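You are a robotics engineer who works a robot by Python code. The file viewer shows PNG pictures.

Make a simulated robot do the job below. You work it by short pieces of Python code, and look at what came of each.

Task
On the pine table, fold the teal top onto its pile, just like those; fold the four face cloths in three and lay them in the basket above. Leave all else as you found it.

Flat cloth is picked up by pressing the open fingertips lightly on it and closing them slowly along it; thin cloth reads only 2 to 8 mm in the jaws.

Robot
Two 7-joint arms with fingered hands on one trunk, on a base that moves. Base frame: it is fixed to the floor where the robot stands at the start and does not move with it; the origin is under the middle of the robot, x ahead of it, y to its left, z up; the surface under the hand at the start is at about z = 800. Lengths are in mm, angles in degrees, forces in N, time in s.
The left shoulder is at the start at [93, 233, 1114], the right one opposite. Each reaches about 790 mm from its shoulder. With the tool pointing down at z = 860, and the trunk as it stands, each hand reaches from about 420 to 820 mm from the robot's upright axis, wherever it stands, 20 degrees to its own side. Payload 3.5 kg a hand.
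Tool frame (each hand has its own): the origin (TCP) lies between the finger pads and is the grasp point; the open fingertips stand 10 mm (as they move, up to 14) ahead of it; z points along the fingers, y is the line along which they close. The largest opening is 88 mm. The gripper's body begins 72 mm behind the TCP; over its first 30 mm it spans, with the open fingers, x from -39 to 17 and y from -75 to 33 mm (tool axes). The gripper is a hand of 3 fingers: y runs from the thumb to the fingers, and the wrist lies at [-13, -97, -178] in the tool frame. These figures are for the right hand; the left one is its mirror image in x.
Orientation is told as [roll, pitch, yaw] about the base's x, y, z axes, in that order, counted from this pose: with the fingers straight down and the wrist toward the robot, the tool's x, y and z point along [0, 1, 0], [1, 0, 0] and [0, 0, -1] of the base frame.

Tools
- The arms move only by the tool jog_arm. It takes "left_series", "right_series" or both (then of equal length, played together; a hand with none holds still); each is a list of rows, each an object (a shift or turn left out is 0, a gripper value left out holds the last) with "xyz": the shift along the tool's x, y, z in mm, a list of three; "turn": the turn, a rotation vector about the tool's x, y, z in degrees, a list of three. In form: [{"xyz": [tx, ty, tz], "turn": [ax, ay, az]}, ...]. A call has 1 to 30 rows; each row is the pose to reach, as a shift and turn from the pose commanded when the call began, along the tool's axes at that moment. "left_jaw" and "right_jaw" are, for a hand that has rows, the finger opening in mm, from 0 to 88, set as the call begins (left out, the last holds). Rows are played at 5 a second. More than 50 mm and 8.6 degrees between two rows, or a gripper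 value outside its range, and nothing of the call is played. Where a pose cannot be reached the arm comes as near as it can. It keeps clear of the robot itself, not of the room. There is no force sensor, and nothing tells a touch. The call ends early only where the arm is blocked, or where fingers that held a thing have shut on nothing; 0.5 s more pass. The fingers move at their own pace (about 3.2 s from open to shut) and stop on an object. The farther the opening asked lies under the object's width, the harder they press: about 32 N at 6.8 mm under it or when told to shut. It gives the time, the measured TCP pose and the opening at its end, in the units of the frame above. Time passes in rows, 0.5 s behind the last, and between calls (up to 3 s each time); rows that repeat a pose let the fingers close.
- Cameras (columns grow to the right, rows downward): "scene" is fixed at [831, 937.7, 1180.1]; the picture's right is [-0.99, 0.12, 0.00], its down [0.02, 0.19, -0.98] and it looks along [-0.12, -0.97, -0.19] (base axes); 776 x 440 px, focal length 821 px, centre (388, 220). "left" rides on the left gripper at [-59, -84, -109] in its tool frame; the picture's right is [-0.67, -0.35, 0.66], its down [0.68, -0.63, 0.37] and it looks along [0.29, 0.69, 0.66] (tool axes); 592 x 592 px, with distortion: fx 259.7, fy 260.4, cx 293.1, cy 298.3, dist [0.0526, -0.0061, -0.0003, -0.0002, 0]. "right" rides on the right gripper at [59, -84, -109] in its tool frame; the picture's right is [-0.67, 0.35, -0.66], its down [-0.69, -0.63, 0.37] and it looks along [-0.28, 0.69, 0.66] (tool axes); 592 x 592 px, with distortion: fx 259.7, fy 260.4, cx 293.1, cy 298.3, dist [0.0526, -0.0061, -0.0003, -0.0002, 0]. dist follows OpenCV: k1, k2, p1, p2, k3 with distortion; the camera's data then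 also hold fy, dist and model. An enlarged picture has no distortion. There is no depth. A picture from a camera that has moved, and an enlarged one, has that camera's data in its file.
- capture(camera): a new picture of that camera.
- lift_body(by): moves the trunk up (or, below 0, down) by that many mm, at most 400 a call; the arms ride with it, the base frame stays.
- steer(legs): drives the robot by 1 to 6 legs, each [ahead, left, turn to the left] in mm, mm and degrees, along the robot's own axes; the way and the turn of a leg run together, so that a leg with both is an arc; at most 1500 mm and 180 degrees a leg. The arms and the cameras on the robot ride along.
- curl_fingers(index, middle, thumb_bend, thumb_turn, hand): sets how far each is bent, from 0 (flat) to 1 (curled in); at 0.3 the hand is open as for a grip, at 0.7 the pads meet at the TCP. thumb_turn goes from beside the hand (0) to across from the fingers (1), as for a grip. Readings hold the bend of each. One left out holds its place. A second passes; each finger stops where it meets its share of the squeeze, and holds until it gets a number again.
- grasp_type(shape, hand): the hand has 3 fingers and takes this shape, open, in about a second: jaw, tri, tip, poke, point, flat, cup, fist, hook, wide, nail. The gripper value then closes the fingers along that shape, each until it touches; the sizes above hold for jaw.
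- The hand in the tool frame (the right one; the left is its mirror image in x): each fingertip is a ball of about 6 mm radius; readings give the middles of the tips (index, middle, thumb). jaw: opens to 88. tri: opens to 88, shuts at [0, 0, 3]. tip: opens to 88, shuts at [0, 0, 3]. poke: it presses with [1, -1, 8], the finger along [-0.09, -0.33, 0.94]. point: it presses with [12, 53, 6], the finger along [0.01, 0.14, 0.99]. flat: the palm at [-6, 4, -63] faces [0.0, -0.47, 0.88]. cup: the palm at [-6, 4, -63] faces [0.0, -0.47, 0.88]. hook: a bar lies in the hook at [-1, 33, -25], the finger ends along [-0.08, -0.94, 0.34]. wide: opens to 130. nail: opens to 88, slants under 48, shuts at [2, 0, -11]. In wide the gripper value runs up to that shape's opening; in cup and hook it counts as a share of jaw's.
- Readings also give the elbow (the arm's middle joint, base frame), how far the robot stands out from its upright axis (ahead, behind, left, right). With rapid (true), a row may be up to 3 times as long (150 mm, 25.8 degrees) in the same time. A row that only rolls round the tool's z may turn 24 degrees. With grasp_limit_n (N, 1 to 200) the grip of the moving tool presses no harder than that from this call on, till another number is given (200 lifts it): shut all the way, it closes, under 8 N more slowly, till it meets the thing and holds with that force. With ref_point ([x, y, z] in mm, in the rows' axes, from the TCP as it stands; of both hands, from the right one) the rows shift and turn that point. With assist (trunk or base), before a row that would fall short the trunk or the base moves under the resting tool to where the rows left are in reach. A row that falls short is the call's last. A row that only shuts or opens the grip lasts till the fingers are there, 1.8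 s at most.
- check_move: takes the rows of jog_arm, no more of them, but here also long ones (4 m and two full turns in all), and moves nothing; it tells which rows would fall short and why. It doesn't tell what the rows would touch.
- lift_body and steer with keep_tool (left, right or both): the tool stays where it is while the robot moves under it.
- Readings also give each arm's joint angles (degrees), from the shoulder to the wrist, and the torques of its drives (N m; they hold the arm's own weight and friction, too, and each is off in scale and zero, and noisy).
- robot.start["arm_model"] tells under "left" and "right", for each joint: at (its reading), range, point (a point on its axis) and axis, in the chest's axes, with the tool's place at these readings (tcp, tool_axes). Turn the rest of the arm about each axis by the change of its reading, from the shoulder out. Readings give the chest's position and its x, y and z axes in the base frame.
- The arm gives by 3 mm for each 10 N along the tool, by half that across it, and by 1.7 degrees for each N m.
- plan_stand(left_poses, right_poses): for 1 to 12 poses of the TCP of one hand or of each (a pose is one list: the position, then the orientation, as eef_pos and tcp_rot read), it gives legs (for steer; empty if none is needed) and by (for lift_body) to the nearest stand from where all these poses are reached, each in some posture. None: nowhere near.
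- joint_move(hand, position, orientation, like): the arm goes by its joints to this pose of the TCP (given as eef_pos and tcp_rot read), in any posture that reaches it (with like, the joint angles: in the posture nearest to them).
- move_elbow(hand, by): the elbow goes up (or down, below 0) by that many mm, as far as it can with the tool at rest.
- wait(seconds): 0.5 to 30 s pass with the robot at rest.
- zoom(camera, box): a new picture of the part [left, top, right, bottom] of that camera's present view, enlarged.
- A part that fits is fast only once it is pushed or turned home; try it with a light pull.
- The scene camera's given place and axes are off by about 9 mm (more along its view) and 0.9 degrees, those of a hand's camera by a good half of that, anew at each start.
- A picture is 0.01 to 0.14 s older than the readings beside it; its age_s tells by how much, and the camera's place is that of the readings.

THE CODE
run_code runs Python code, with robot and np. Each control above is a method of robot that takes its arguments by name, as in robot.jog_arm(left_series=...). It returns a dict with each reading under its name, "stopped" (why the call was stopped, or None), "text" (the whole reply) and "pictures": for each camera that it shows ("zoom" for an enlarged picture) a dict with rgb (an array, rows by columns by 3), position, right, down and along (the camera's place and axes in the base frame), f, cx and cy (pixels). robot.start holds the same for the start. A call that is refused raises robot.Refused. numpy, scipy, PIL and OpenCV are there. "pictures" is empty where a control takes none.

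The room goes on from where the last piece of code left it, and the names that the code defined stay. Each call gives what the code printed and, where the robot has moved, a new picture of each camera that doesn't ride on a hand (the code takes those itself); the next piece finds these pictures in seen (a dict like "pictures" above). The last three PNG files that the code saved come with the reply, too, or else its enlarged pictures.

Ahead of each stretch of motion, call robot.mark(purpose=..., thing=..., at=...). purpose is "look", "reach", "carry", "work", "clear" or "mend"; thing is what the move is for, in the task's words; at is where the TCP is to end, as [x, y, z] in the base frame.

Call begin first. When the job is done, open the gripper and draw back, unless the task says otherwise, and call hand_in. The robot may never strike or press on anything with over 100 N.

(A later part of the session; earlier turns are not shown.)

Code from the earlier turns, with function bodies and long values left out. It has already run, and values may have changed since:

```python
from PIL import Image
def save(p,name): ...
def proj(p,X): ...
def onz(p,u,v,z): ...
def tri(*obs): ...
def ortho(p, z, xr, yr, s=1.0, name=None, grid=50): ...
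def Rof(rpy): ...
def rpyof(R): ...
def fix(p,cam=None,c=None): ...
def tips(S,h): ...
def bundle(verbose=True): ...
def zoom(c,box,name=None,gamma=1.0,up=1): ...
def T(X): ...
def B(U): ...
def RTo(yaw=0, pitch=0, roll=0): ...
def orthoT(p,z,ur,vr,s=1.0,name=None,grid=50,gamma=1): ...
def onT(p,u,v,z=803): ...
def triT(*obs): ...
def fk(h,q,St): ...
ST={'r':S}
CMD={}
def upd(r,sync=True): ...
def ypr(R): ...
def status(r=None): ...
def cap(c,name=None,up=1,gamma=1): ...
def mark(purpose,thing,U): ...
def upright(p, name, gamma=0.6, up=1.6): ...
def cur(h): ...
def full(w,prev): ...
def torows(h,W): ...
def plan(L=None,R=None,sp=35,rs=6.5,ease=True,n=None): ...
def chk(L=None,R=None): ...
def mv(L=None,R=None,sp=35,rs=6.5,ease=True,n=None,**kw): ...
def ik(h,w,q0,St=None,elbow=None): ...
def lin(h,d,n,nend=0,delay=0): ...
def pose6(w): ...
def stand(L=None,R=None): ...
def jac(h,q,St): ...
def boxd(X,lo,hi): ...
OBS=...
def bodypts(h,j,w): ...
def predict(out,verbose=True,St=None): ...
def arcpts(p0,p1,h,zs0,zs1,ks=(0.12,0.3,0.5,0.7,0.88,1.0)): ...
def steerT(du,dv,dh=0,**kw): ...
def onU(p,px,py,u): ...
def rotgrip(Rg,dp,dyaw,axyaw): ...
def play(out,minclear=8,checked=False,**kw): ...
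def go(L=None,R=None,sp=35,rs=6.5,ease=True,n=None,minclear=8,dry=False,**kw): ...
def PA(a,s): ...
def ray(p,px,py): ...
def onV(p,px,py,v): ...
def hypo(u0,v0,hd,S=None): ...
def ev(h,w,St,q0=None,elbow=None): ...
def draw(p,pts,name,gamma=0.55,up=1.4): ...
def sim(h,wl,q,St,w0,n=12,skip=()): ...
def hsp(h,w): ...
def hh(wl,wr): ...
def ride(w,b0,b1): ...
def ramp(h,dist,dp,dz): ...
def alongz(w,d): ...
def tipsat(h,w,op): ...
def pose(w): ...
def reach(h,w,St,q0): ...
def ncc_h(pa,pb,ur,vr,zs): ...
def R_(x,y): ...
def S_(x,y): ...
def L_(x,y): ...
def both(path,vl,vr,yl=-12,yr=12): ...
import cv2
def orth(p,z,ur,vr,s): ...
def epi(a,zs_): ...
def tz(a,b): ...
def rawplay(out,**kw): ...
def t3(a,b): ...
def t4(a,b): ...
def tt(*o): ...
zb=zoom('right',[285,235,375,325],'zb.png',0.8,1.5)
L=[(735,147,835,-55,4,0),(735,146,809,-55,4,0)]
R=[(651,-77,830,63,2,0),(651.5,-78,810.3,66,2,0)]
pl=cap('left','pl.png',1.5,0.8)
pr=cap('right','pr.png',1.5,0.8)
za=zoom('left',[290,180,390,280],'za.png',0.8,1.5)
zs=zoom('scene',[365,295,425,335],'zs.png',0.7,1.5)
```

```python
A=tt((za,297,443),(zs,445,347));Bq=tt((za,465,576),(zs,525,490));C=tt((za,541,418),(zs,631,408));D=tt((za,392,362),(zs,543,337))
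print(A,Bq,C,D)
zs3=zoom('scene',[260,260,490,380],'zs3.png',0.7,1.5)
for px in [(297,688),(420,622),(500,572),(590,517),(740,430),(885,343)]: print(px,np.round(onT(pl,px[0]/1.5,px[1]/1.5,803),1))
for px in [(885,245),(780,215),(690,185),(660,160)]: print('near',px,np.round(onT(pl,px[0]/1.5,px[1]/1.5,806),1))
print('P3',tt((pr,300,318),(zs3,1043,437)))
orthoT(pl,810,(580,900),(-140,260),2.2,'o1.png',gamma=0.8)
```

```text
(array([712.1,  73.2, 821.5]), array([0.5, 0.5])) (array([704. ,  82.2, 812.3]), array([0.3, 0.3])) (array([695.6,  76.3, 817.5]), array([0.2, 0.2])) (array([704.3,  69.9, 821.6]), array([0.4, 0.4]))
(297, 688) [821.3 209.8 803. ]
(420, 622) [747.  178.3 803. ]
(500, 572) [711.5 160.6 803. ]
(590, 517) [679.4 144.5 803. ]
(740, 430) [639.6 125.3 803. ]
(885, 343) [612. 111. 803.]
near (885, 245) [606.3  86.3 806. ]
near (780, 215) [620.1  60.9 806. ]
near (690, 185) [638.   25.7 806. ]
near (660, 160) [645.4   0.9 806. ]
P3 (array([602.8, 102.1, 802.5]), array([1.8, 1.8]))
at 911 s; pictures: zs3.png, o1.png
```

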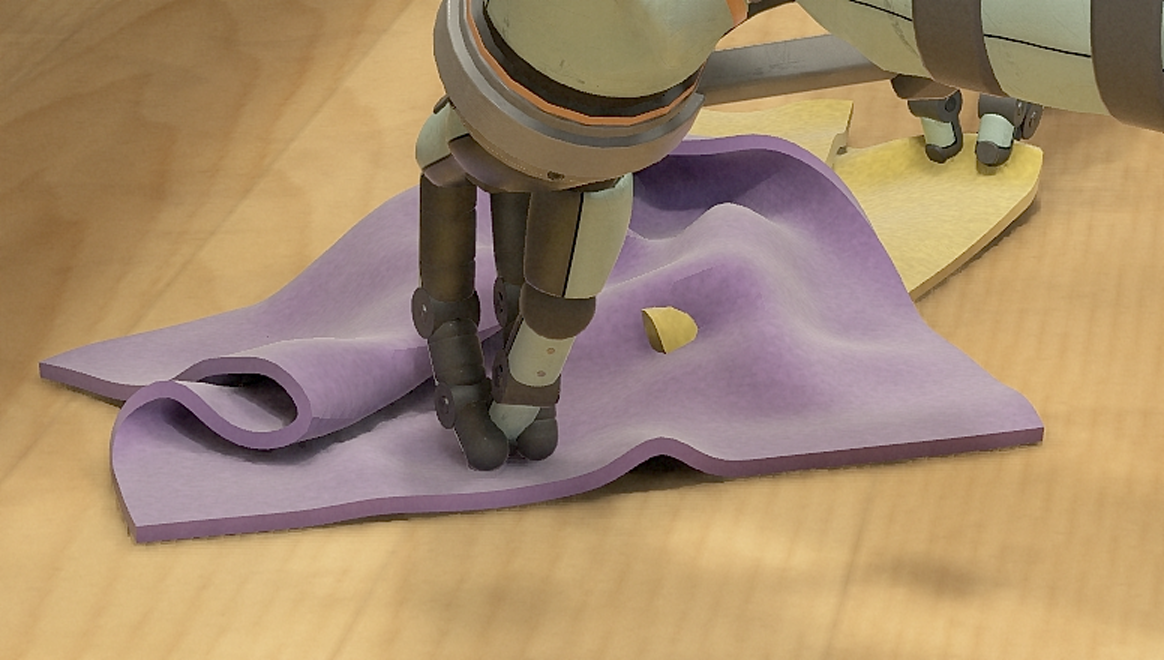

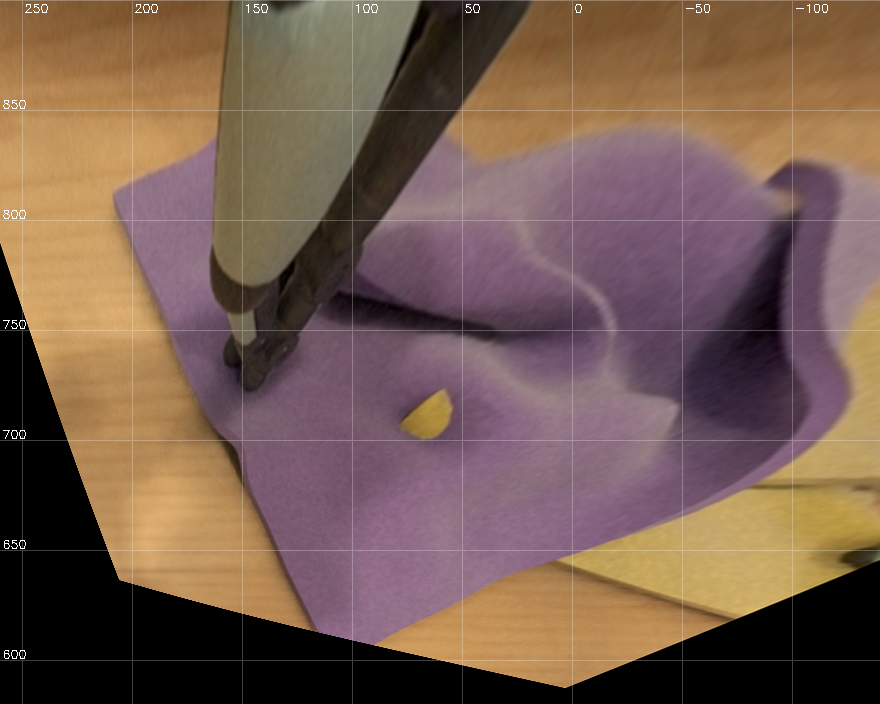

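```python
from scipy import ndimage as ndi
def rect(p,c,n,half=35,s=10):
    n=np.array(n,float);n/=np.linalg.norm(n);e1=np.array([0.9,0.44,0]);e1-=n*(e1@n);e1/=np.linalg.norm(e1);e2=np.cross(n,e1)
    g=np.arange(-half,half,1/s)
    P=np.array(c)[None,None]-g[:,None,None]*e1-g[None,:,None]*e2
    q=fix(p);X=np.array([B(x) for x in np.eye(3)]);o=B(np.zeros(3));Pb=P@(X-o)+o
    d=Pb-np.array(q['position']);z=d@np.array(q['along'])
    x=q['cx']+q['f']*(d@np.array(q['right']))/z;y=q['cy']+q['f']*(d@np.array(q['down']))/z
    return cv2.remap(p['rgb'],x.astype(np.float32),y.astype(np.float32),cv2.INTER_CUBIC)
def hp(im,s=10):
    g=np.log(im[...,0].astype(float)+im[...,2]+5);m=(im[...,2]>im[...,1])*1.;m=ndi.minimum_filter(m,9)
    a=ndi.gaussian_filter(g*m,0.4*s)/np.maximum(ndi.gaussian_filter(m,0.4*s),1e-3);b=ndi.gaussian_filter(g*m,1.6*s)/np.maximum(ndi.gaussian_filter(m,1.6*s),1e-3)
    return np.clip(128+(a-b)*m*5000,0,255).astype(np.uint8)*(m>0)
a=rect(zb,(720,88,826),(-0.3,0,1));b=rect(za,(704,76,816),(-0.15,0.4,1))
Image.fromarray(np.hstack([hp(a),hp(b)]).astype(np.uint8)).save('h.png')
```

```text
at 911 s; pictures: h.png
```

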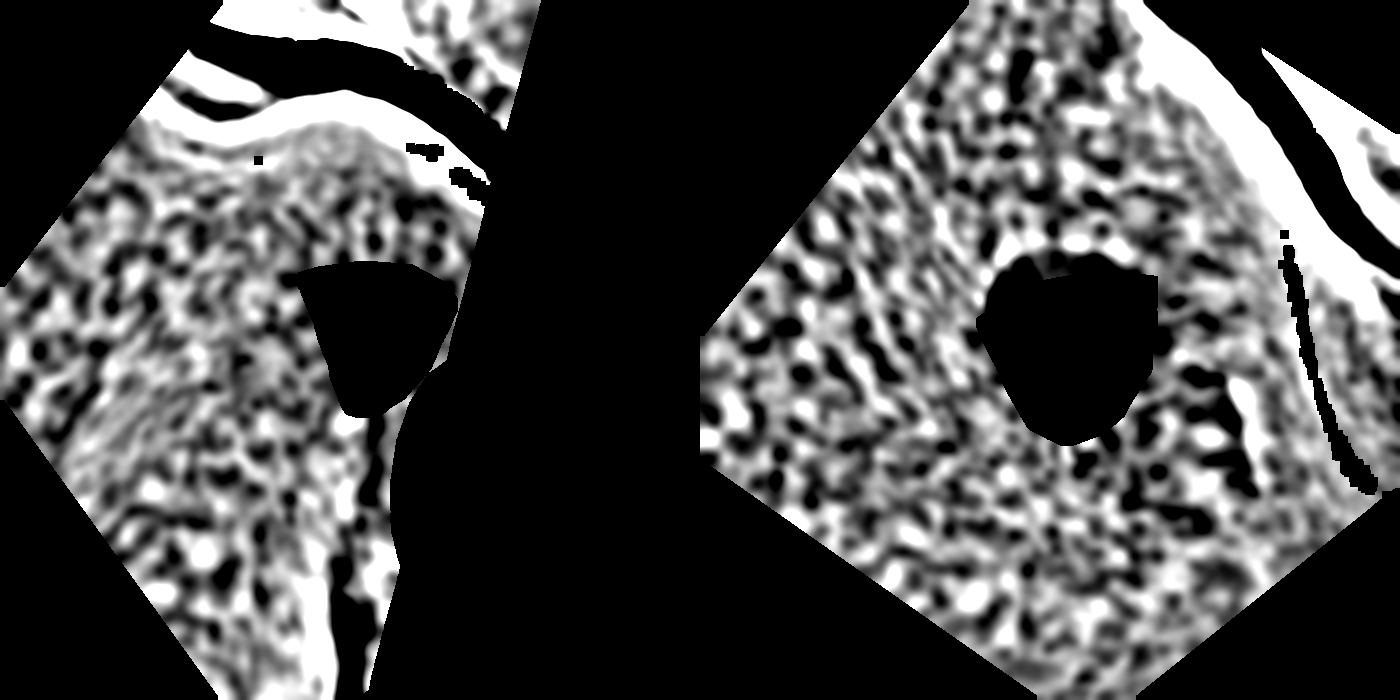

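```python
def force(h,tau0,r=None):
    r=r or ST['r'];q=r[h+'_joint angles'] if h+'_joint angles' in r else None
    J=jac(h,q,r)[0][:3]/1000.
    d=np.array(r[h+'_joint torques'])-np.array(tau0)
    F=np.linalg.lstsq(J.T,d,rcond=None)[0]
    return np.round(T(F)-T(np.zeros(3)),1)
print([k for k in ST['r'].keys()])
tR0=np.array(ST['r']['right_joint torques']);tL0=np.array(ST['r']['left_joint torques'])
mark('mend','snag: draw yellow out flat',[629,-127,820])
rawplay({'left':lin('left',[0,0,-7],3,3),'right':lin('right',[-4,-10,0],4,0,2)})
za=zoom('left',[270,150,410,290],'za.png',0.8,1.5)
zs=zoom('scene',[355,280,455,345],'zs.png',0.7,1.5)
```

```text
['stopped', 'text', 'clock', 'left_eef_pos', 'left_tcp_rot', 'left_grip_width', 'left_shape', 'left_bend', 'left_fingertips', 'left_joint angles', 'left_joint torques', 'left_elbow', 'right_eef_pos', 'right_tcp_rot', 'right_grip_width', 'right_shape', 'right_bend', 'right_fingertips', 'right_joint angles', 'right_joint torques', 'right_elbow', "right joints allow a turn about the tool's z of", 'trunk travel left (down, up)', 'robot x, y, heading', 'stands out', 'chest position', 'chest axes', 'pictures']
t 912.8 stopped None base [193.3 -89. ] 0.2 chest [ 200.9  -90.9 1167.3] bow 6.8 travel [-243.0, 211.0] out [570.0, 250.0, 500.0, 500.0]
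  left [735.4 144.9 810.9] [-55.    4.3   0.2] w 0.0 elbow [408.6 330.7 982. ] q [ 35  44 -25  83  94 -70 -20]
  right [ 629.  -125.   819.5] [66.3 35.8 -0.2] w 0.0 elbow [ 445.1 -524.6 1035. ] q [ 50  53 -78 104  67   7 -14]
[1.85, 4.53, -1.86, -2.58, -0.89, -1.73, -0.12] [9.31, 5.41, 3.84, 2.41, 0.12, 0.03, 0.22]
at 913 s; pictures: scene, za.png, zs.png
```

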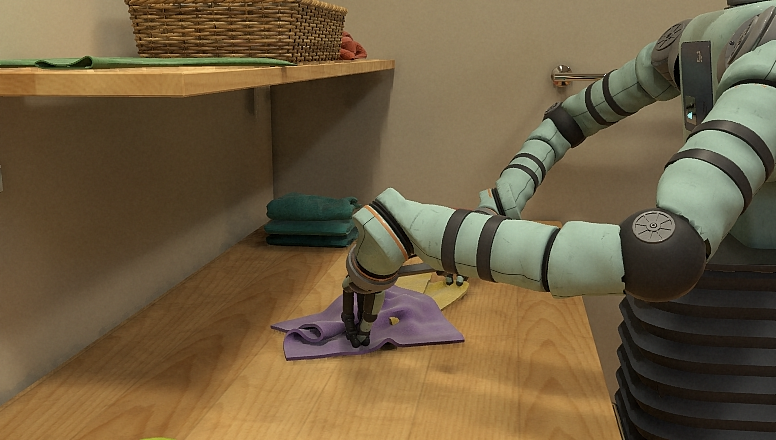

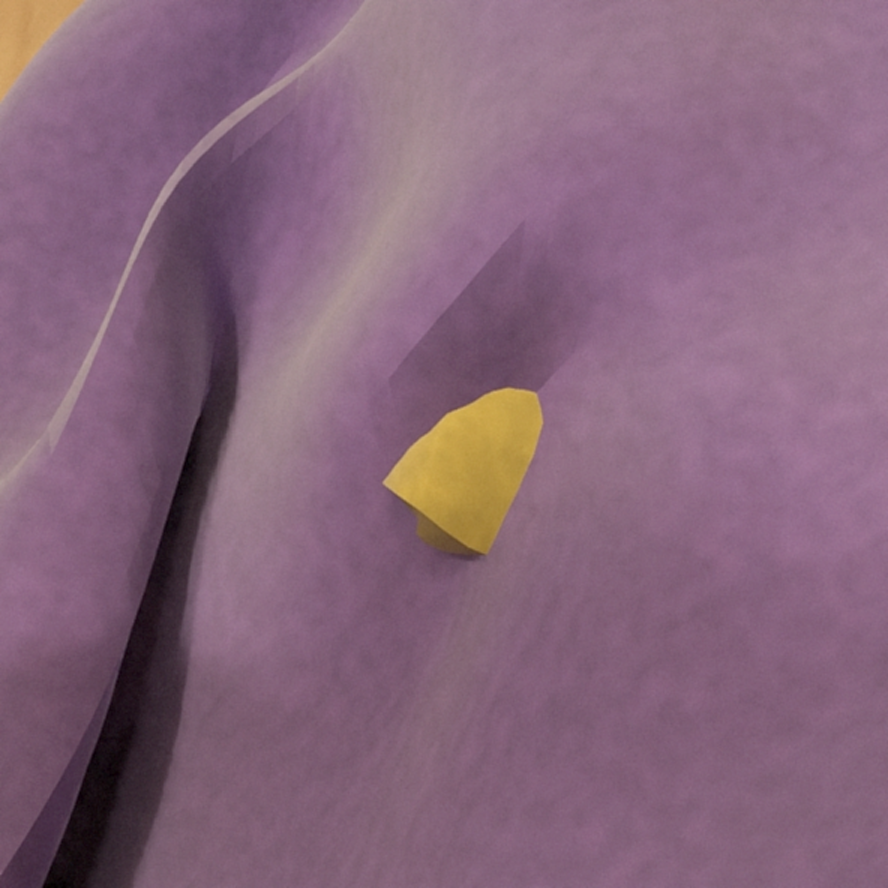

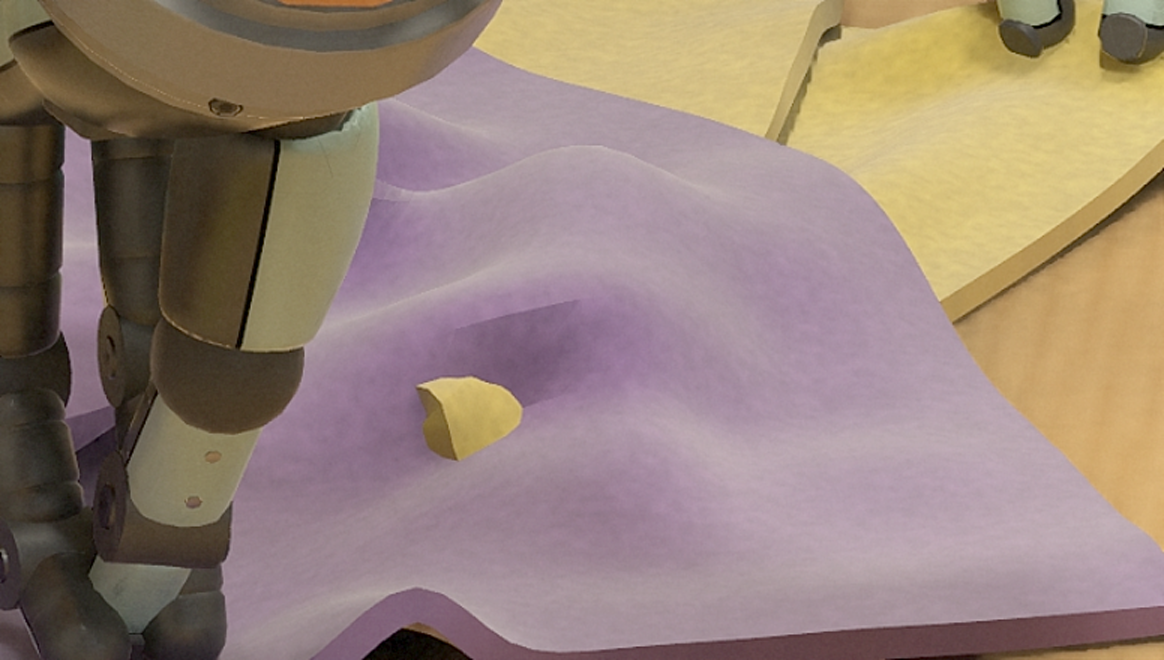

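```python
print(force('right',tR0),force('left',[13,5.5,4,3.5,0.2,0.1,0]))
rawplay({'right':lin('right',[-4,-10,0],4,1)})
print(force('right',tR0),force('left',[13,5.5,4,3.5,0.2,0.1,0]))
za=zoom('left',[270,150,410,290],'za.png',0.8,1.5)
zs=zoom('scene',[355,280,455,345],'zs.png',0.7,1.5)
```

```text
[-1.2 -3.7  0.1] [  0.1   1.9 -22. ]
t 914.1 stopped None base [193.3 -89. ] 0.2 chest [ 201.1  -90.9 1167.3] bow 6.8 travel [-243.0, 211.0] out [570.0, 250.0, 500.0, 510.0]
  left [735.3 144.2 810.9] [-55.    4.4   0.1] w 0.0 elbow [408.6 330.7 982. ] q [ 35  44 -25  83  94 -70 -19]
  right [ 625.4 -134.   820.4] [66.4 35.9 -0.3] w 0.0 elbow [ 444.5 -530.  1043. ] q [ 51  55 -80 106  66   9 -13]
[1.88, 5.07, -1.11, -2.99, -1.28, -1.81, -0.28] [8.88, 6.56, 3.61, 1.98, 0.09, -0.09, 0.26]
[-1.9 -6.5  0.6] [  1.4   3.1 -22.2]
at 914 s; pictures: scene, za.png, zs.png
```

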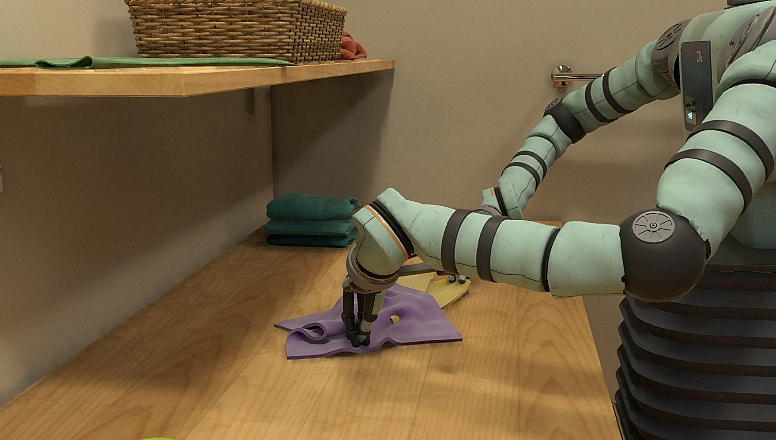

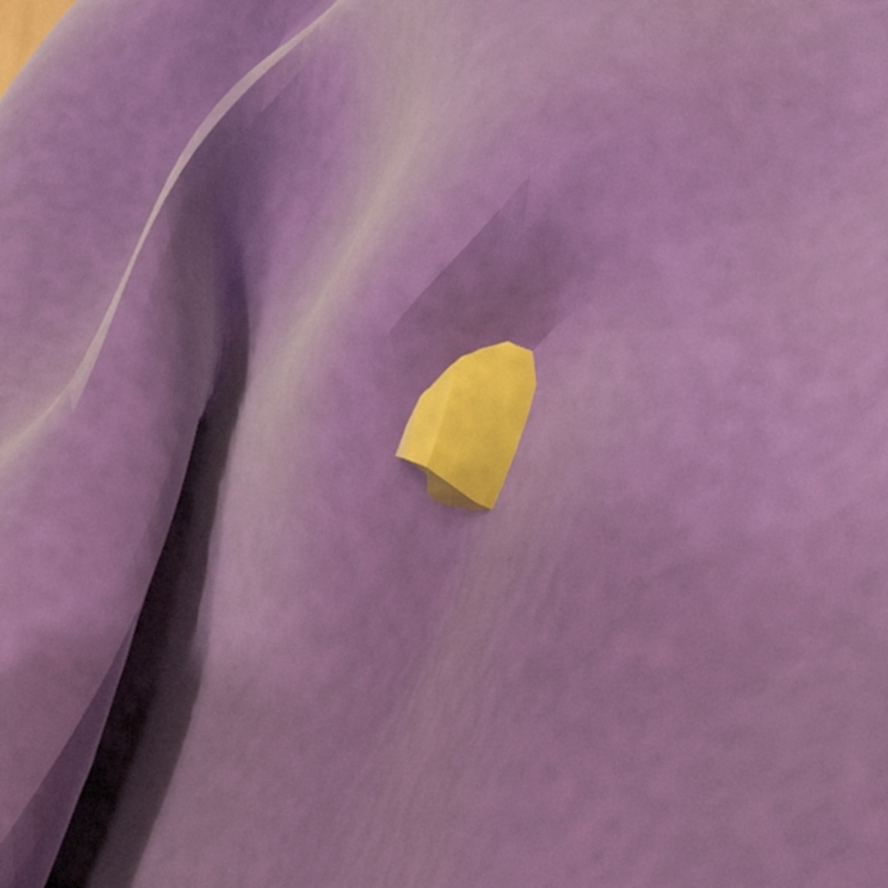

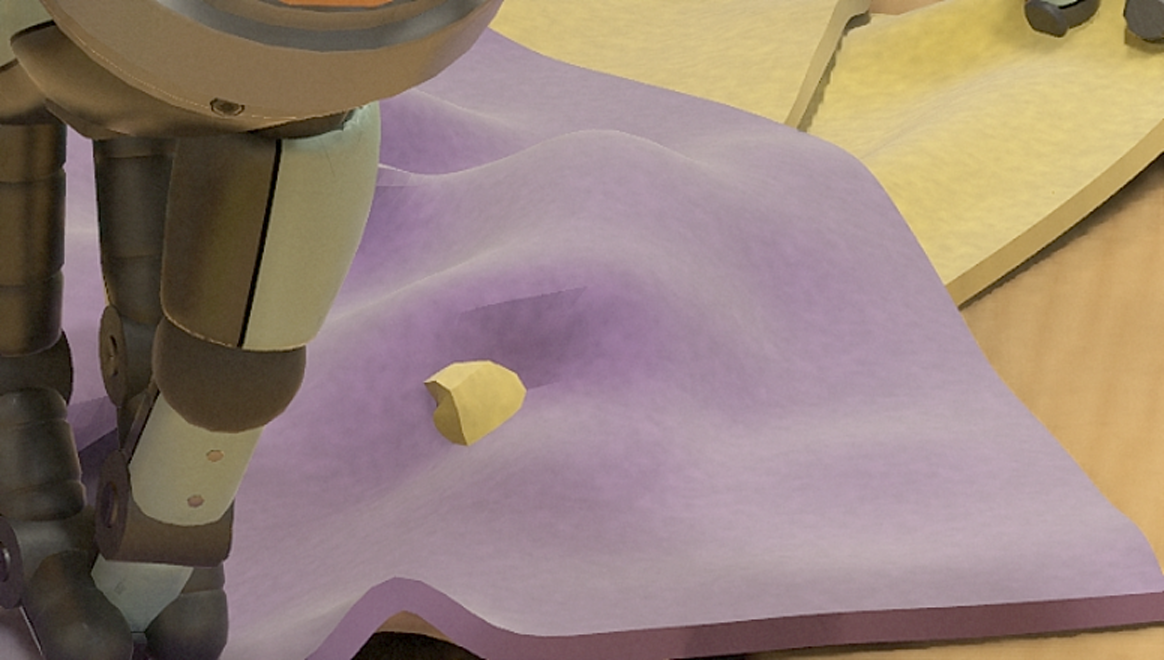

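```python
o={'right':lin('right',[-18,-20,0],7,1),'left':lin('left',[0,0,-4],3,5)}
predict({'right':o['right']})
rawplay(o,right_jaw=0,grasp_limit_n=30)
print(force('right',tR0),force('left',[13,5.5,4,3.5,0.2,0.1,0]))
za=zoom('left',[270,120,410,260],'za.png',0.8,1.5)
zs=zoom('scene',[365,275,465,340],'zs.png',0.7,1.5)
```

```text
right clear {'wall': 99, 'rail': 39, 'table': 36, 'rust': 59} end elbow [ 432. -546. 1057.] q [ 51  60 -83 108  63  13 -13] lim 35 err 0
t 916.1 stopped None base [193.4 -88.9] 0.2 chest [ 201.1  -90.4 1167.3] bow 6.8 travel [-243.0, 211.0] out [570.0, 250.0, 500.0, 520.0]
  left [734.8 141.1 809.8] [-55.    4.8  -0.6] w 0.0 elbow [408.9 329.7 981. ] q [ 35  44 -25  83  94 -70 -20]
  right [ 609.3 -149.4  820.7] [66.3 36.4 -0.2] w 0.0 elbow [ 432.  -544.8 1049. ] q [ 49  59 -81 109  64  11 -14]
[-1.52, 9.6, -0.67, -7.76, -3.31, -3.27, -0.87] [4.3, 12.85, 0.81, 0.33, 0.11, -1.29, 0.16]
[-10.6 -23.5   2.2] [  5.4  12.4 -29.2]
at 916 s; pictures: scene, za.png, zs.png
```

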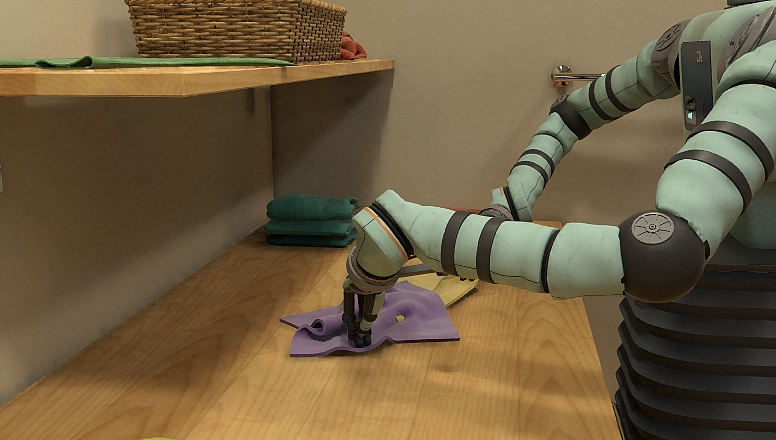

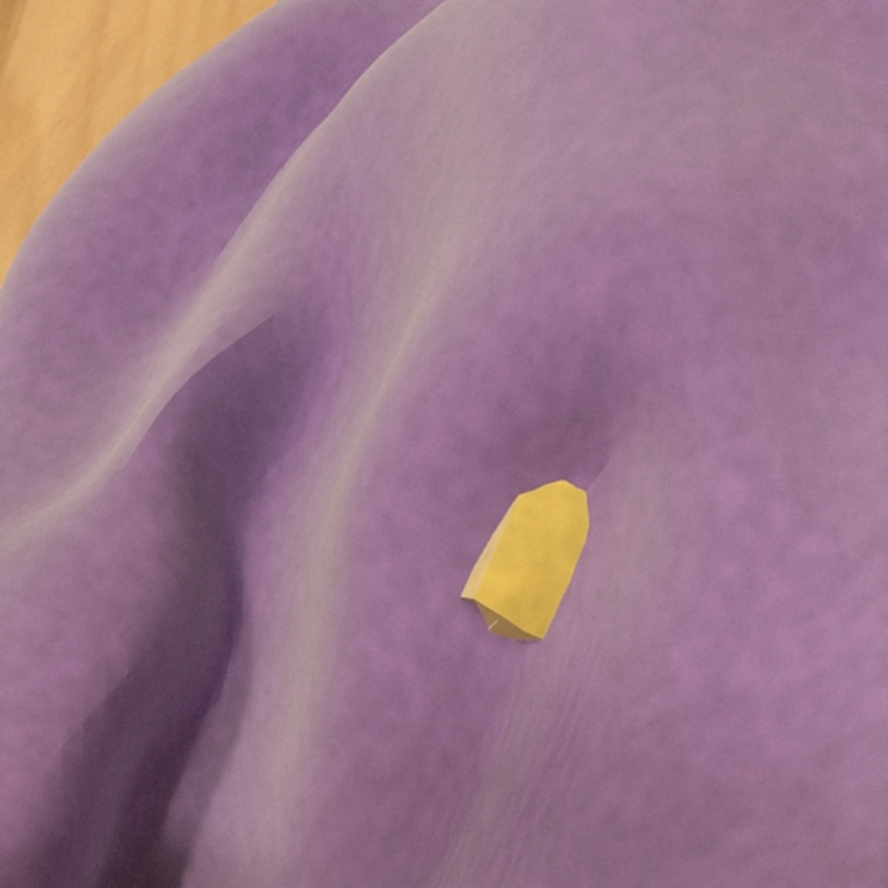

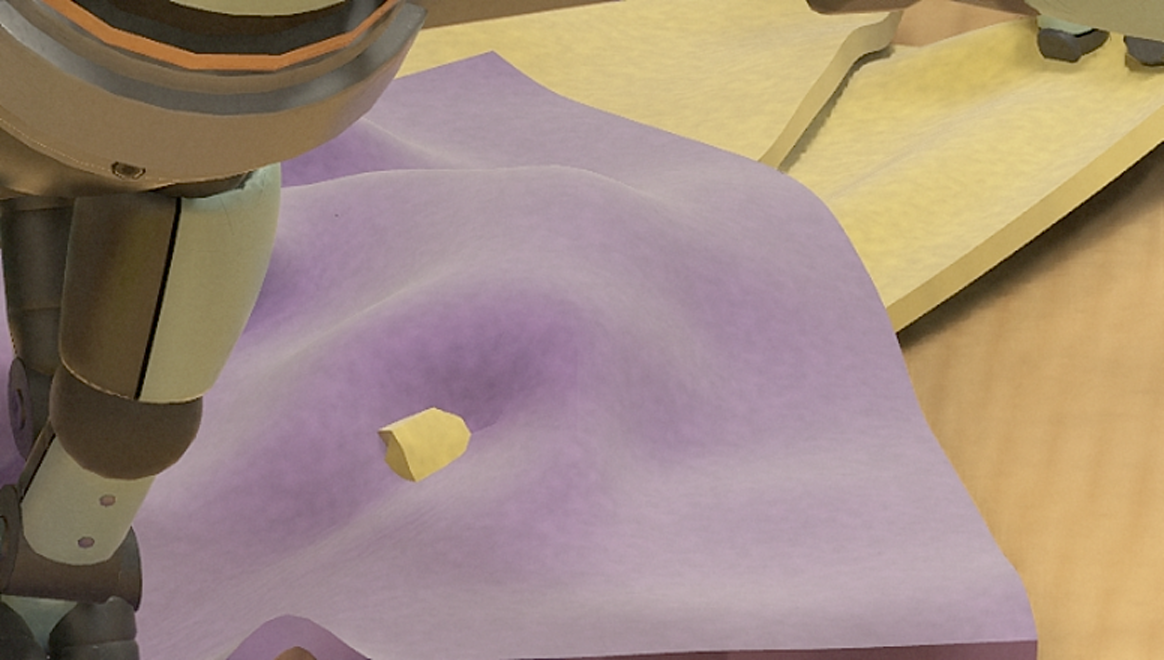

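```python
mark('mend','snag: ease the pull',[634,-116,822])
o={'right':lin('right',[26,38,2,-4,-16],7,0),'left':lin('left',[0,0,12],4,0,3)}
predict({'right':o['right']})
rawplay(o,right_jaw=0,grasp_limit_n=18)
print(cur('left'),cur('right'))
```

```text
right clear {'wall': 101, 'rail': 47, 'table': 42, 'rust': 66} end elbow [ 416. -497.  978.] q [ 38  43 -53 108  61 -38   8] lim 35 err 0
t 918.2 stopped None base [193.4 -88.9] 0.2 chest [ 203.8  -90.1 1166.8] bow 7.0 travel [-243.0, 211.0] out [570.0, 250.0, 500.0, 480.0]
  left [734.5 146.1 811.2] [-55.1   4.1  -0.2] w 0.0 elbow [407.8 333.6 983. ] q [ 35  44 -25  84  94 -70 -19]
  right [ 634.3 -116.8  821.9] [62.1 20.1  0.2] w 0.0 elbow [ 413.5 -495.9  970. ] q [ 36  43 -51 109  61 -40   8]
[10.21, 6.2, 4.15, 3.13, 0.01, -0.09, 0.03] [8.92, 2.91, 4.76, 3.67, 0.21, 0.32, 0.23]
[735. 146. 810. -55.   4.   0.] [ 634. -118.  822.   62.   20.    0.]
at 918 s; pictures: scene
```

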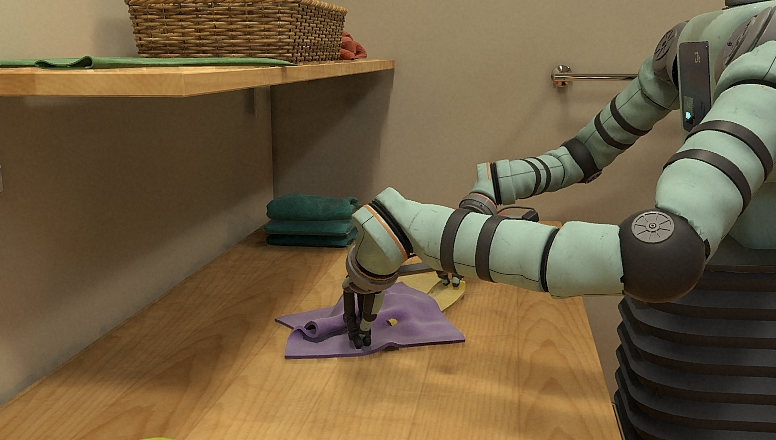

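```python
St=hypo(75,-40,0,ST['r'])
qL=ST['r']['left_joint angles'];qR=ST['r']['right_joint angles']
q,w=sim('left',[(735,146,810,-55,4,0)],qL,St,cur('left'))
q,w=sim('right',[(634,-118,822,62,20,0)],qR,St,cur('right'))
for wp in [(570,-88,822,42,18,0),(522,-32,820,22,15,0),(497,50,816,0,12,0),(560,40,880,5,8,0),(820,70,880,15,10,0),(850,80,811,15,10,0),(868,-90,811,10,15,0)]:
    q,w=sim('right',[wp],q,St,w)
pl=cap('left','pl.png',1.5,0.8)
```

```text
left [735. 146. 810. -55.   4.   0.] {'table': 57} elbow [ 401.  264. 1032.] q [ 61  26 -26  35  96 -68 -40] lim 33 err 0
right [ 634. -118.  822.   62.   20.    0.] {'table': 72} elbow [ 360. -433. 1034.] q [ 55  45 -62  81 109 -29 -35] lim 55 err 0
right [570. -88. 822.  42.  18.   0.] {'table': 72} elbow [ 306. -432.  970.] q [ 39  40 -51 106  39 -47  40] lim 38 err 0
right [522. -32. 820.  22.  15.   0.] {'table': 72} elbow [ 261. -339.  898.] q [ 28  18 -48 111  19 -82  66] lim 32 err 0
right [497.  50. 816.   0.  12.   0.] {'table': 66} elbow [ 227. -201.  889.] q [  26   -9  -50   95   -1 -102   86] lim 13 err 0
right [560.  40. 880.   5.   8.   0.] {'table': 72} elbow [ 280. -186.  918.] q [  37  -11  -35   94   14 -107   73] lim 11 err 0
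right [820.  70. 880.  15.  10.   0.] {} elbow [ 401. -121. 1232.] q [ 109  -21 -175   11  153   12   42] lim -28 err 192
right [850.  80. 811.  15.  10.   0.] {'wall': 45, 'rail': 39, 'table': 61} elbow [ 166. -526. 1334.] q [-1654  1000  1353  -942  -699  1685  -909] lim -1900 err 1495
right [868. -90. 811.  10.  15.   0.] {'wall': -48, 'rail': -22, 'table': 61} elbow [ 169. -327.  908.] q [-1654  1756 -2915 -3384 -3983  3441 -5082] lim -5282 err 1304
at 918 s; pictures: pl.png
```

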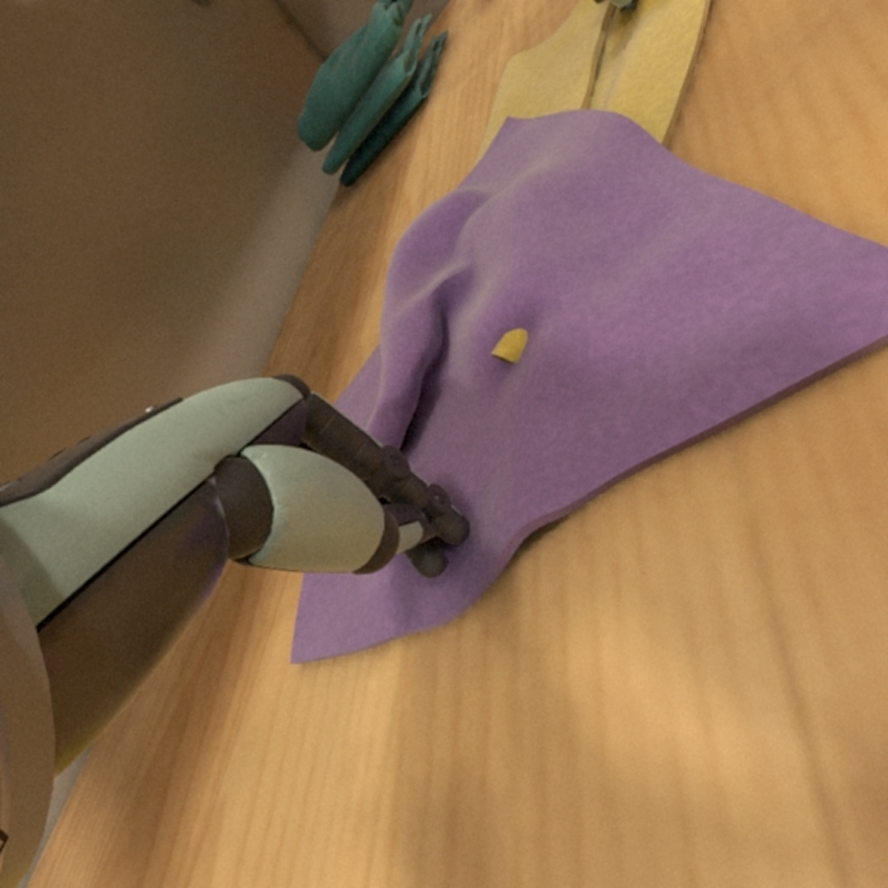

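```python
mark('mend','yellow face cloth: swing it out from under the purple one',[502,48,815])
steerT(-113,70,0,keep_tool='both')
print(ST['r']['left_joint torques'],ST['r']['right_joint torques'])
CMD['left']=(B(np.array([*cur('left')[:2],810.])),CMD['left'][1])
R=[(598,-104,821,50,18,0),(560,-78,820,36,16,0),(527,-38,819,20,14,0),(507,8,817,6,12,0),(500,48,815,-4,10,0)]
print([hh(cur('left'),b) for b in R])
go(R=R,sp=20,quiet=True)
status()
pl=cap('left','pl.png',1.5,0.8);pr=cap('right','pr.png',1.5,0.8)
zs=zoom('scene',[260,240,600,400],'zs.png',0.7,1.5)
```

```text
t 921.5 stopped None base [ 83.6 -22.1] 0.3 chest [  90.   -22.1 1166.8] bow 7.0 travel [-243.0, 211.0] out [690.0, 250.0, 380.0, 480.0]
  left [733.9 144.8 810.5] [-55.    4.   -0.3] w 0.0 elbow [ 398.1  285.4 1023. ] q [ 59  26 -27  42  93 -68 -34]
  right [ 633.  -119.5  821. ] [62.1 20.2  0.2] w 0.0 elbow [ 341.5 -425.4 1012. ] q [ 47  45 -51  83 105 -37 -34]
[13.77, 4.34, 1.85, 3.31, -0.12, 0.1, -0.01] [11.43, 5.41, 5.35, 2.97, 0.22, 0.21, 0.25]
[(235, 3, 2, 'shelf', 163), (235, 3, 2, 'shelf', 163), (211, 17, 3, 'shelf', 163), (180, 17, 3, 'shelf', 163), (152, 17, 3, 'shelf', 163)]
right clear {'table': 65} end elbow [ 223. -184.  885.] q [  23   -9  -47   97    0 -106   87] lim 14 err 0
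t 924.6 stopped None base [ 83.7 -22.1] 0.3 chest [  89.6  -20.6 1166.7] bow 7.0 travel [-243.0, 211.0] out [690.0, 250.0, 380.0, 300.0]
  left [734.  145.3 810.9] [-55.    4.1  -0.3] w 0.0 elbow [ 398.1  285.4 1023. ] q [ 59  26 -27  42  93 -68 -34]
  right [499.3  49.4 815.8] [-4.1 10.  -0.3] w 0.0 elbow [ 244.3 -197.9  889. ] q [  28   -6  -51   98    7 -111   95]
at 925 s; pictures: scene, pl.png, pr.png, zs.png
```

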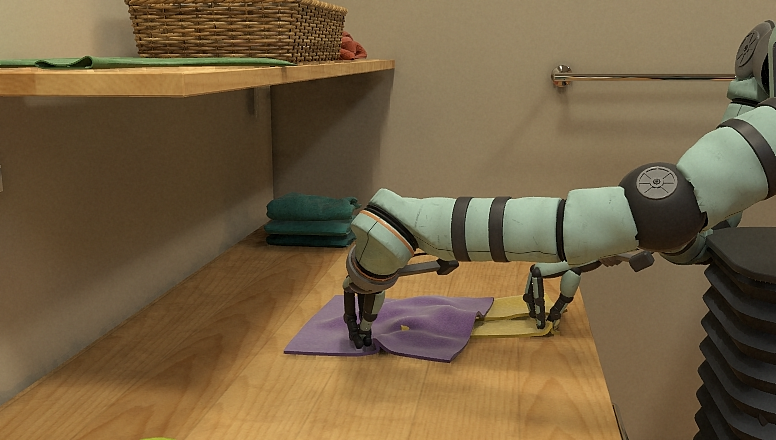

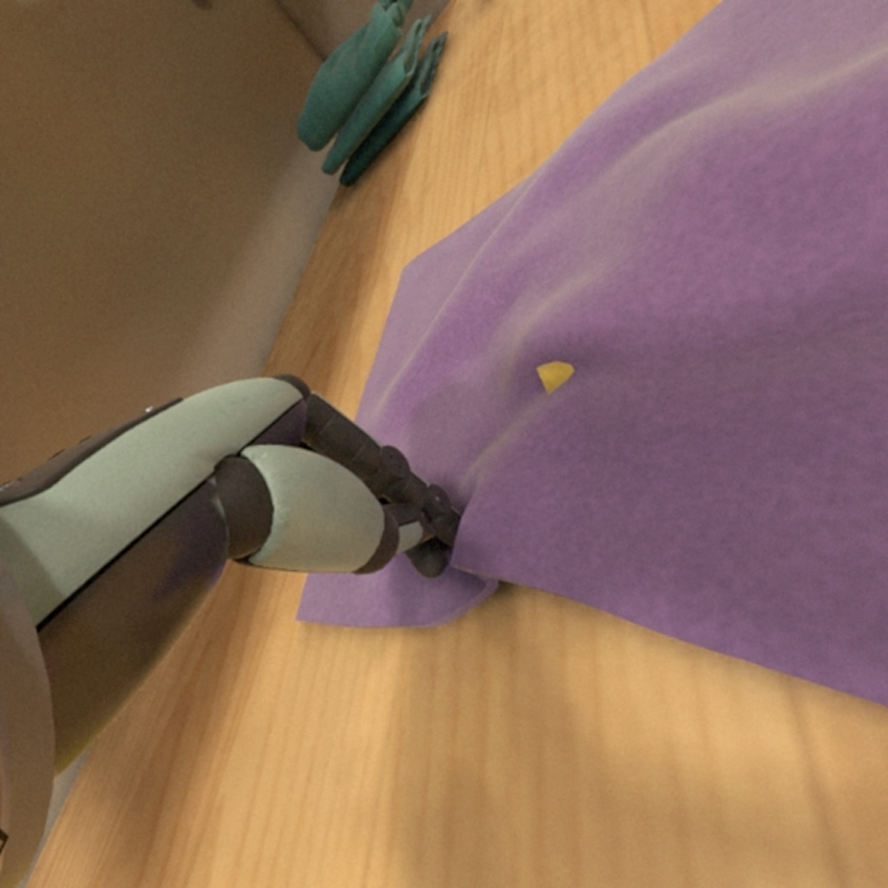

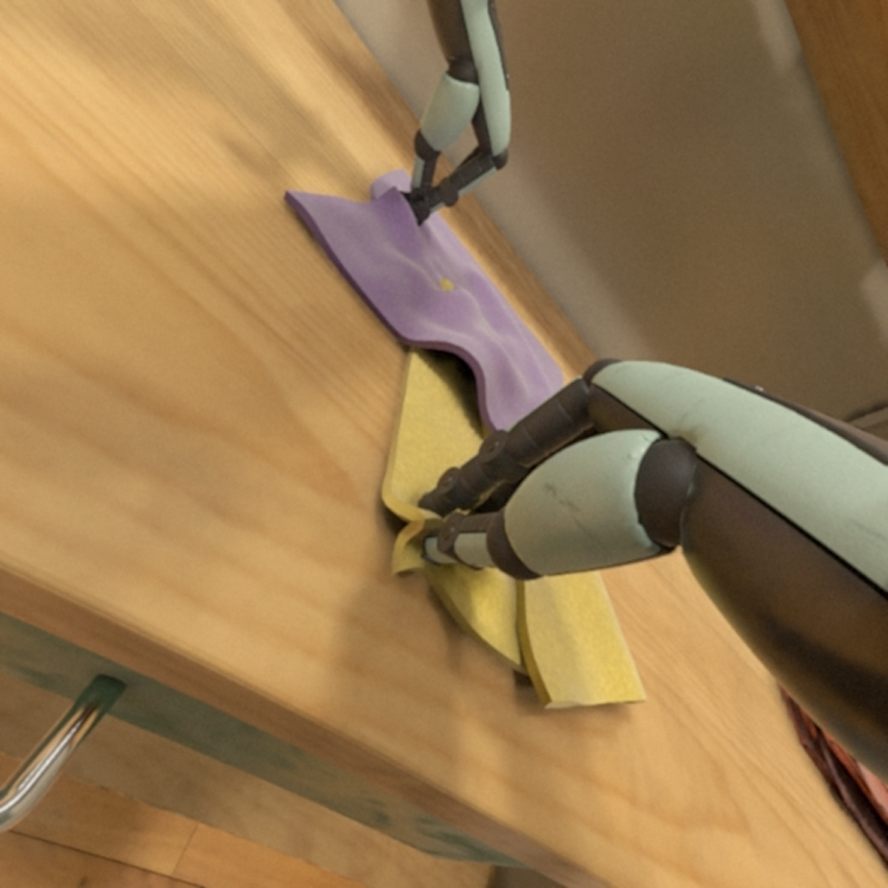

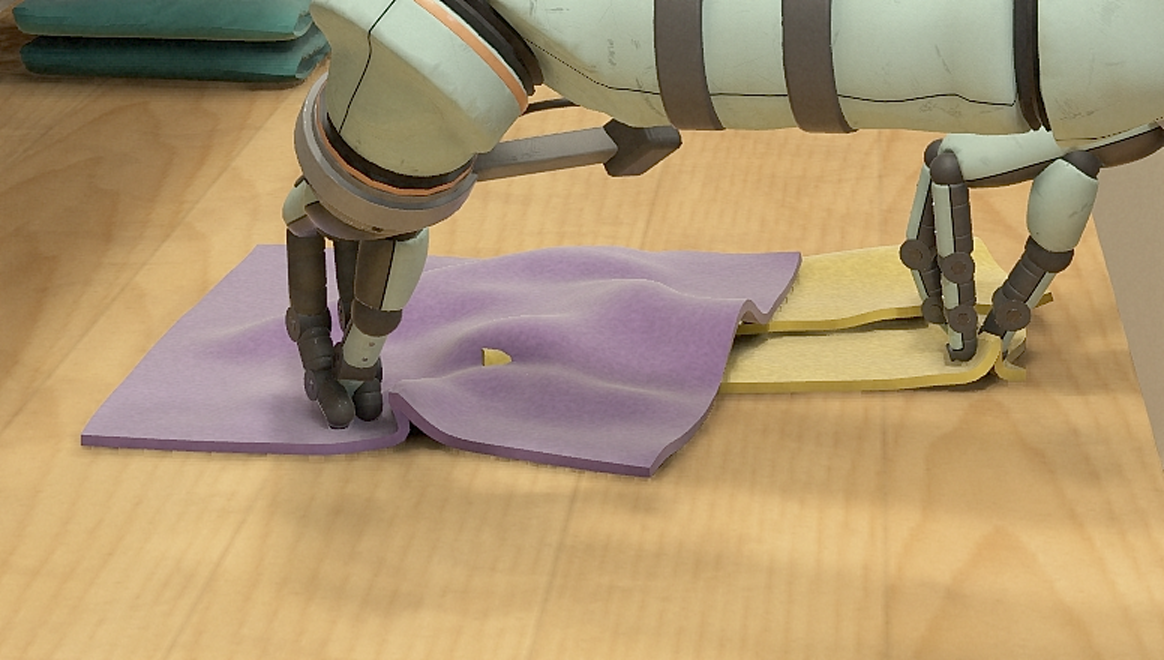

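```python
print('P3',tt((pr,288,193),(zs,651,467)))
print('P4',tt((pl,297,619),(zs,81,436)))
print('P1',tt((pl,405,266),(zs,257,245)))
print('P2',[np.round(onT(zs,801/1.5,253/1.5,z)) for z in (810,815,820)])
print('V',tt((pl,553,375),(pr,446,285),(zs,494,355)))
print('Y1',tt((pr,548,703),(zs,1053,293)),'Ycrease',np.round(onT(pr,645/1.5,698/1.5,810)))
for px in [(0,575),(300,712),(620,875)]: print('edge',np.round(onT(pr,px[0]/1.5,px[1]/1.5,800)))
print('handle',[np.round(onU(pr,108/1.5,683/1.5,u)) for u in (440,450,460)])
print(OBS)
orthoT(pr,806,(400,860),(-200,260),2,'o2.png',gamma=0.8)
orthoT(zs,808,(400,900),(-200,260),2,'o1.png',gamma=0.8)
```

```text
P3 (array([616.3, 182.1, 805.1]), array([0.1, 0.1]))
P4 (array([827.7, 181.9, 805.4]), array([1.1, 1.1]))
P1 (array([815.6, -72.1, 803.2]), array([0.9, 0.9]))
P2 [array([569., -73., 810.]), array([569., -57., 815.]), array([568., -40., 820.])]
V (array([684.6,  94.4, 813.3]), array([0.1, 0.3, 0.3]))
Y1 (array([463.4, -11.5, 816.3]), array([0., 0.])) Ycrease [ 503. -104.  810.]
edge [432. 132. 800.]
edge [433.  67. 800.]
edge [437. -75. 800.]
handle [array([440.,  97., 717.]), array([450.,  91., 665.]), array([460.,  85., 614.])]
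{'wall': ([-2000, -900, 0], [1200, -715, 2500]), 'rail': ([-300, -720, 1112], [465, -640, 1140]), 'shelf': ([820, -720, 1141], [1090, 485, 1160]), 'back': ([1085, -900, 0], [1300, 3000, 2500]), 'table': ([430, -720, 700], [1090, 492, 800]), 'rust': ([540, -680, 800], [700, -430, 848]), 'rust2': ([700, -680, 800], [800, -470, 848]), 'teal': ([845, -555, 800], [1030, -378, 902]), 'bfront': ([832, -292, 1160], [851, 64, 1250]), 'bback': ([1058, -292, 1160], [1080, 64, 1250]), 'bleft': ([832, 45, 1160], [1080, 64, 1250]), 'bright': ([832, -292, 1160], [1080, -273, 1250]), 'white': ([430, 495, 700], [1090, 1500, 805]), 'cups': ([680, 560, 800], [1000, 800, 920])}
at 925 s; pictures: o2.png, o1.png
```

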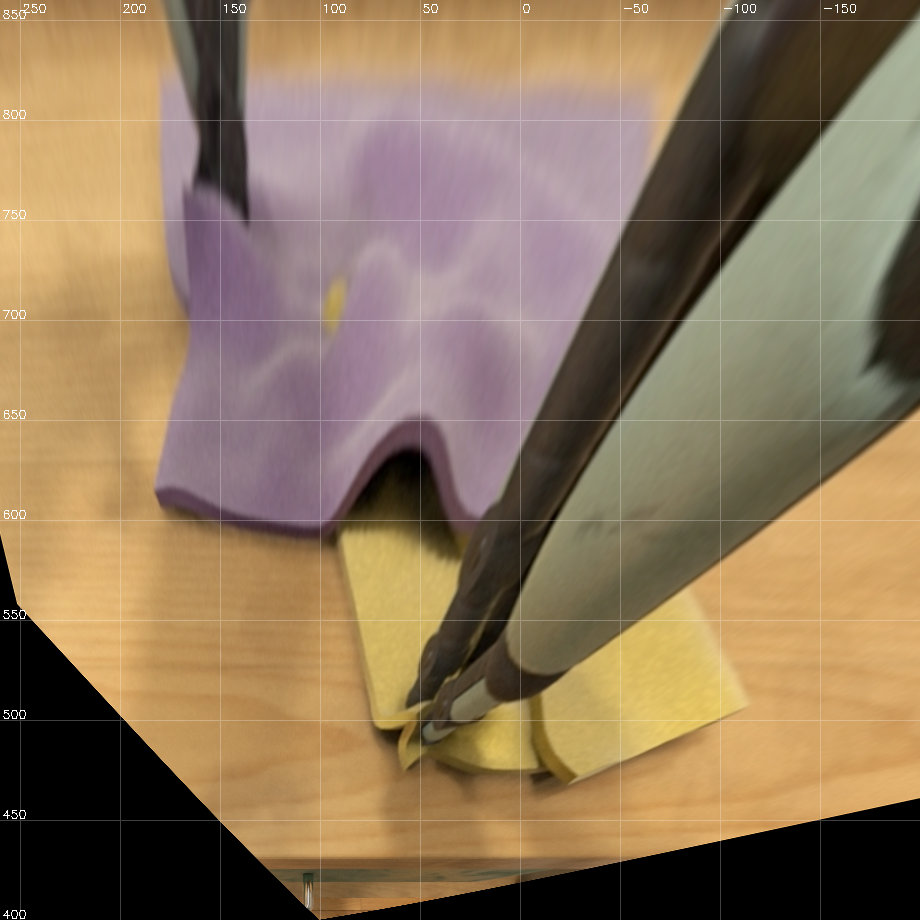

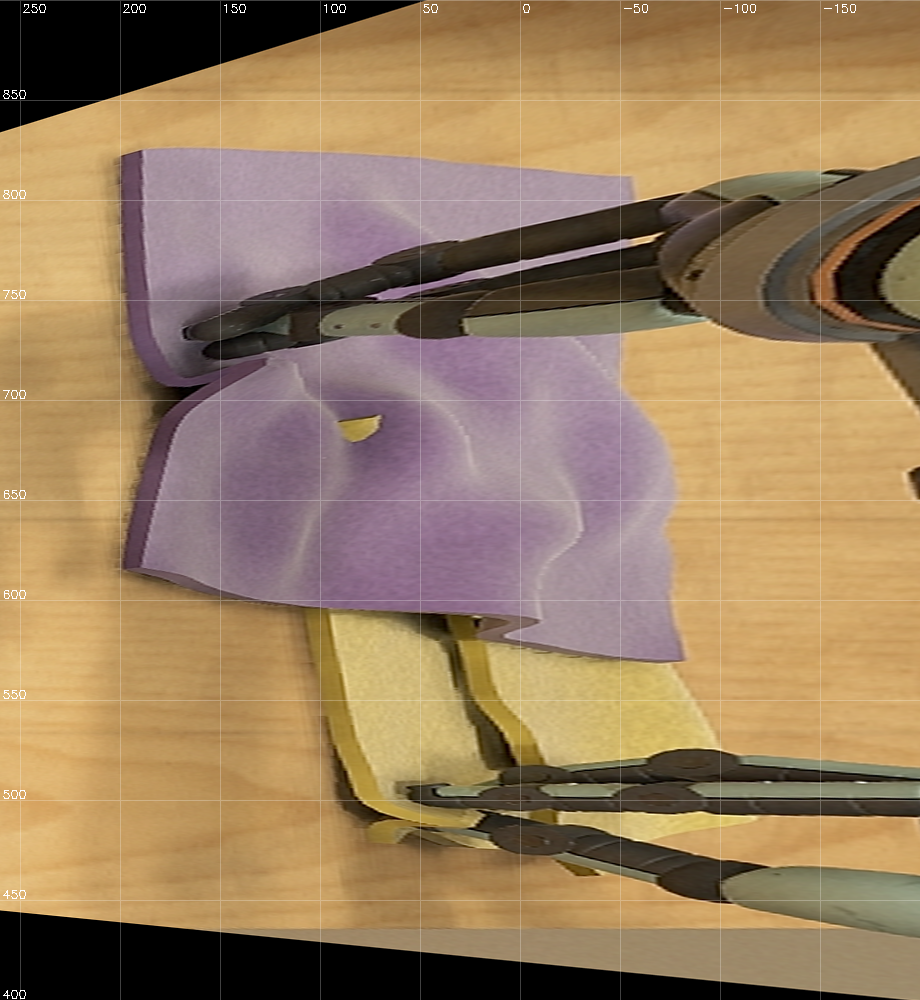

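```python
mark('reach','purple face cloth: near corners',[585,-45,860])
play({'right':lin('right',[0,0,0.5],1,3)},rj=30,minclear=-10,quiet=True)
L=[(730,148,840,-52,4,0),(680,165,872,-32,3,0),(622,170,862,-14,2,0)]
R=[(502,45,845,-2,8,0),(535,0,878,6,4,0),(580,-45,868,12,2,0)]
print([hh(a,b) for a,b in zip(L,R)])
go(L=L,R=R,sp=25,quiet=True,lj=33,rj=33,minclear=-10)
status()
pl=cap('left','pl.png',1.5,0.8);pr=cap('right','pr.png',1.5,0.8)
zs=zoom('scene',[260,240,600,400],'zs.png',0.7,1.5)
```

```text
[(146, 17, 3, 'shelf', 148), (127, 17, 4, 'shelf', 195), (105, 17, 17, 'shelf', 257)]
left clear {'table': 75} end elbow [311. 394. 990.] q [ 39  44 -34 104  58 -82  57] lim 40 err 0
right clear {'table': 83} end elbow [ 305. -265.  914.] q [  36    8  -30  104   38 -108   66] lim 17 err 0
t 928.7 stopped None base [ 83.7 -22.1] 0.3 chest [  90.2  -20.6 1166.7] bow 7.0 travel [-243.0, 211.0] out [600.0, 250.0, 490.0, 360.0]
  left [621.2 170.9 862.3] [-13.7   2.   -0.2] w 32.2 elbow [306.9 392.2 985. ] q [ 38  43 -32 105  58 -84  57]
  right [580.4 -44.1 868.4] [11.8  1.9 -0.3] w 30.4 elbow [ 342.3 -310.1  946. ] q [  44   19  -41  105   47 -107   80]
at 929 s; pictures: scene, pl.png, pr.png, zs.png
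```

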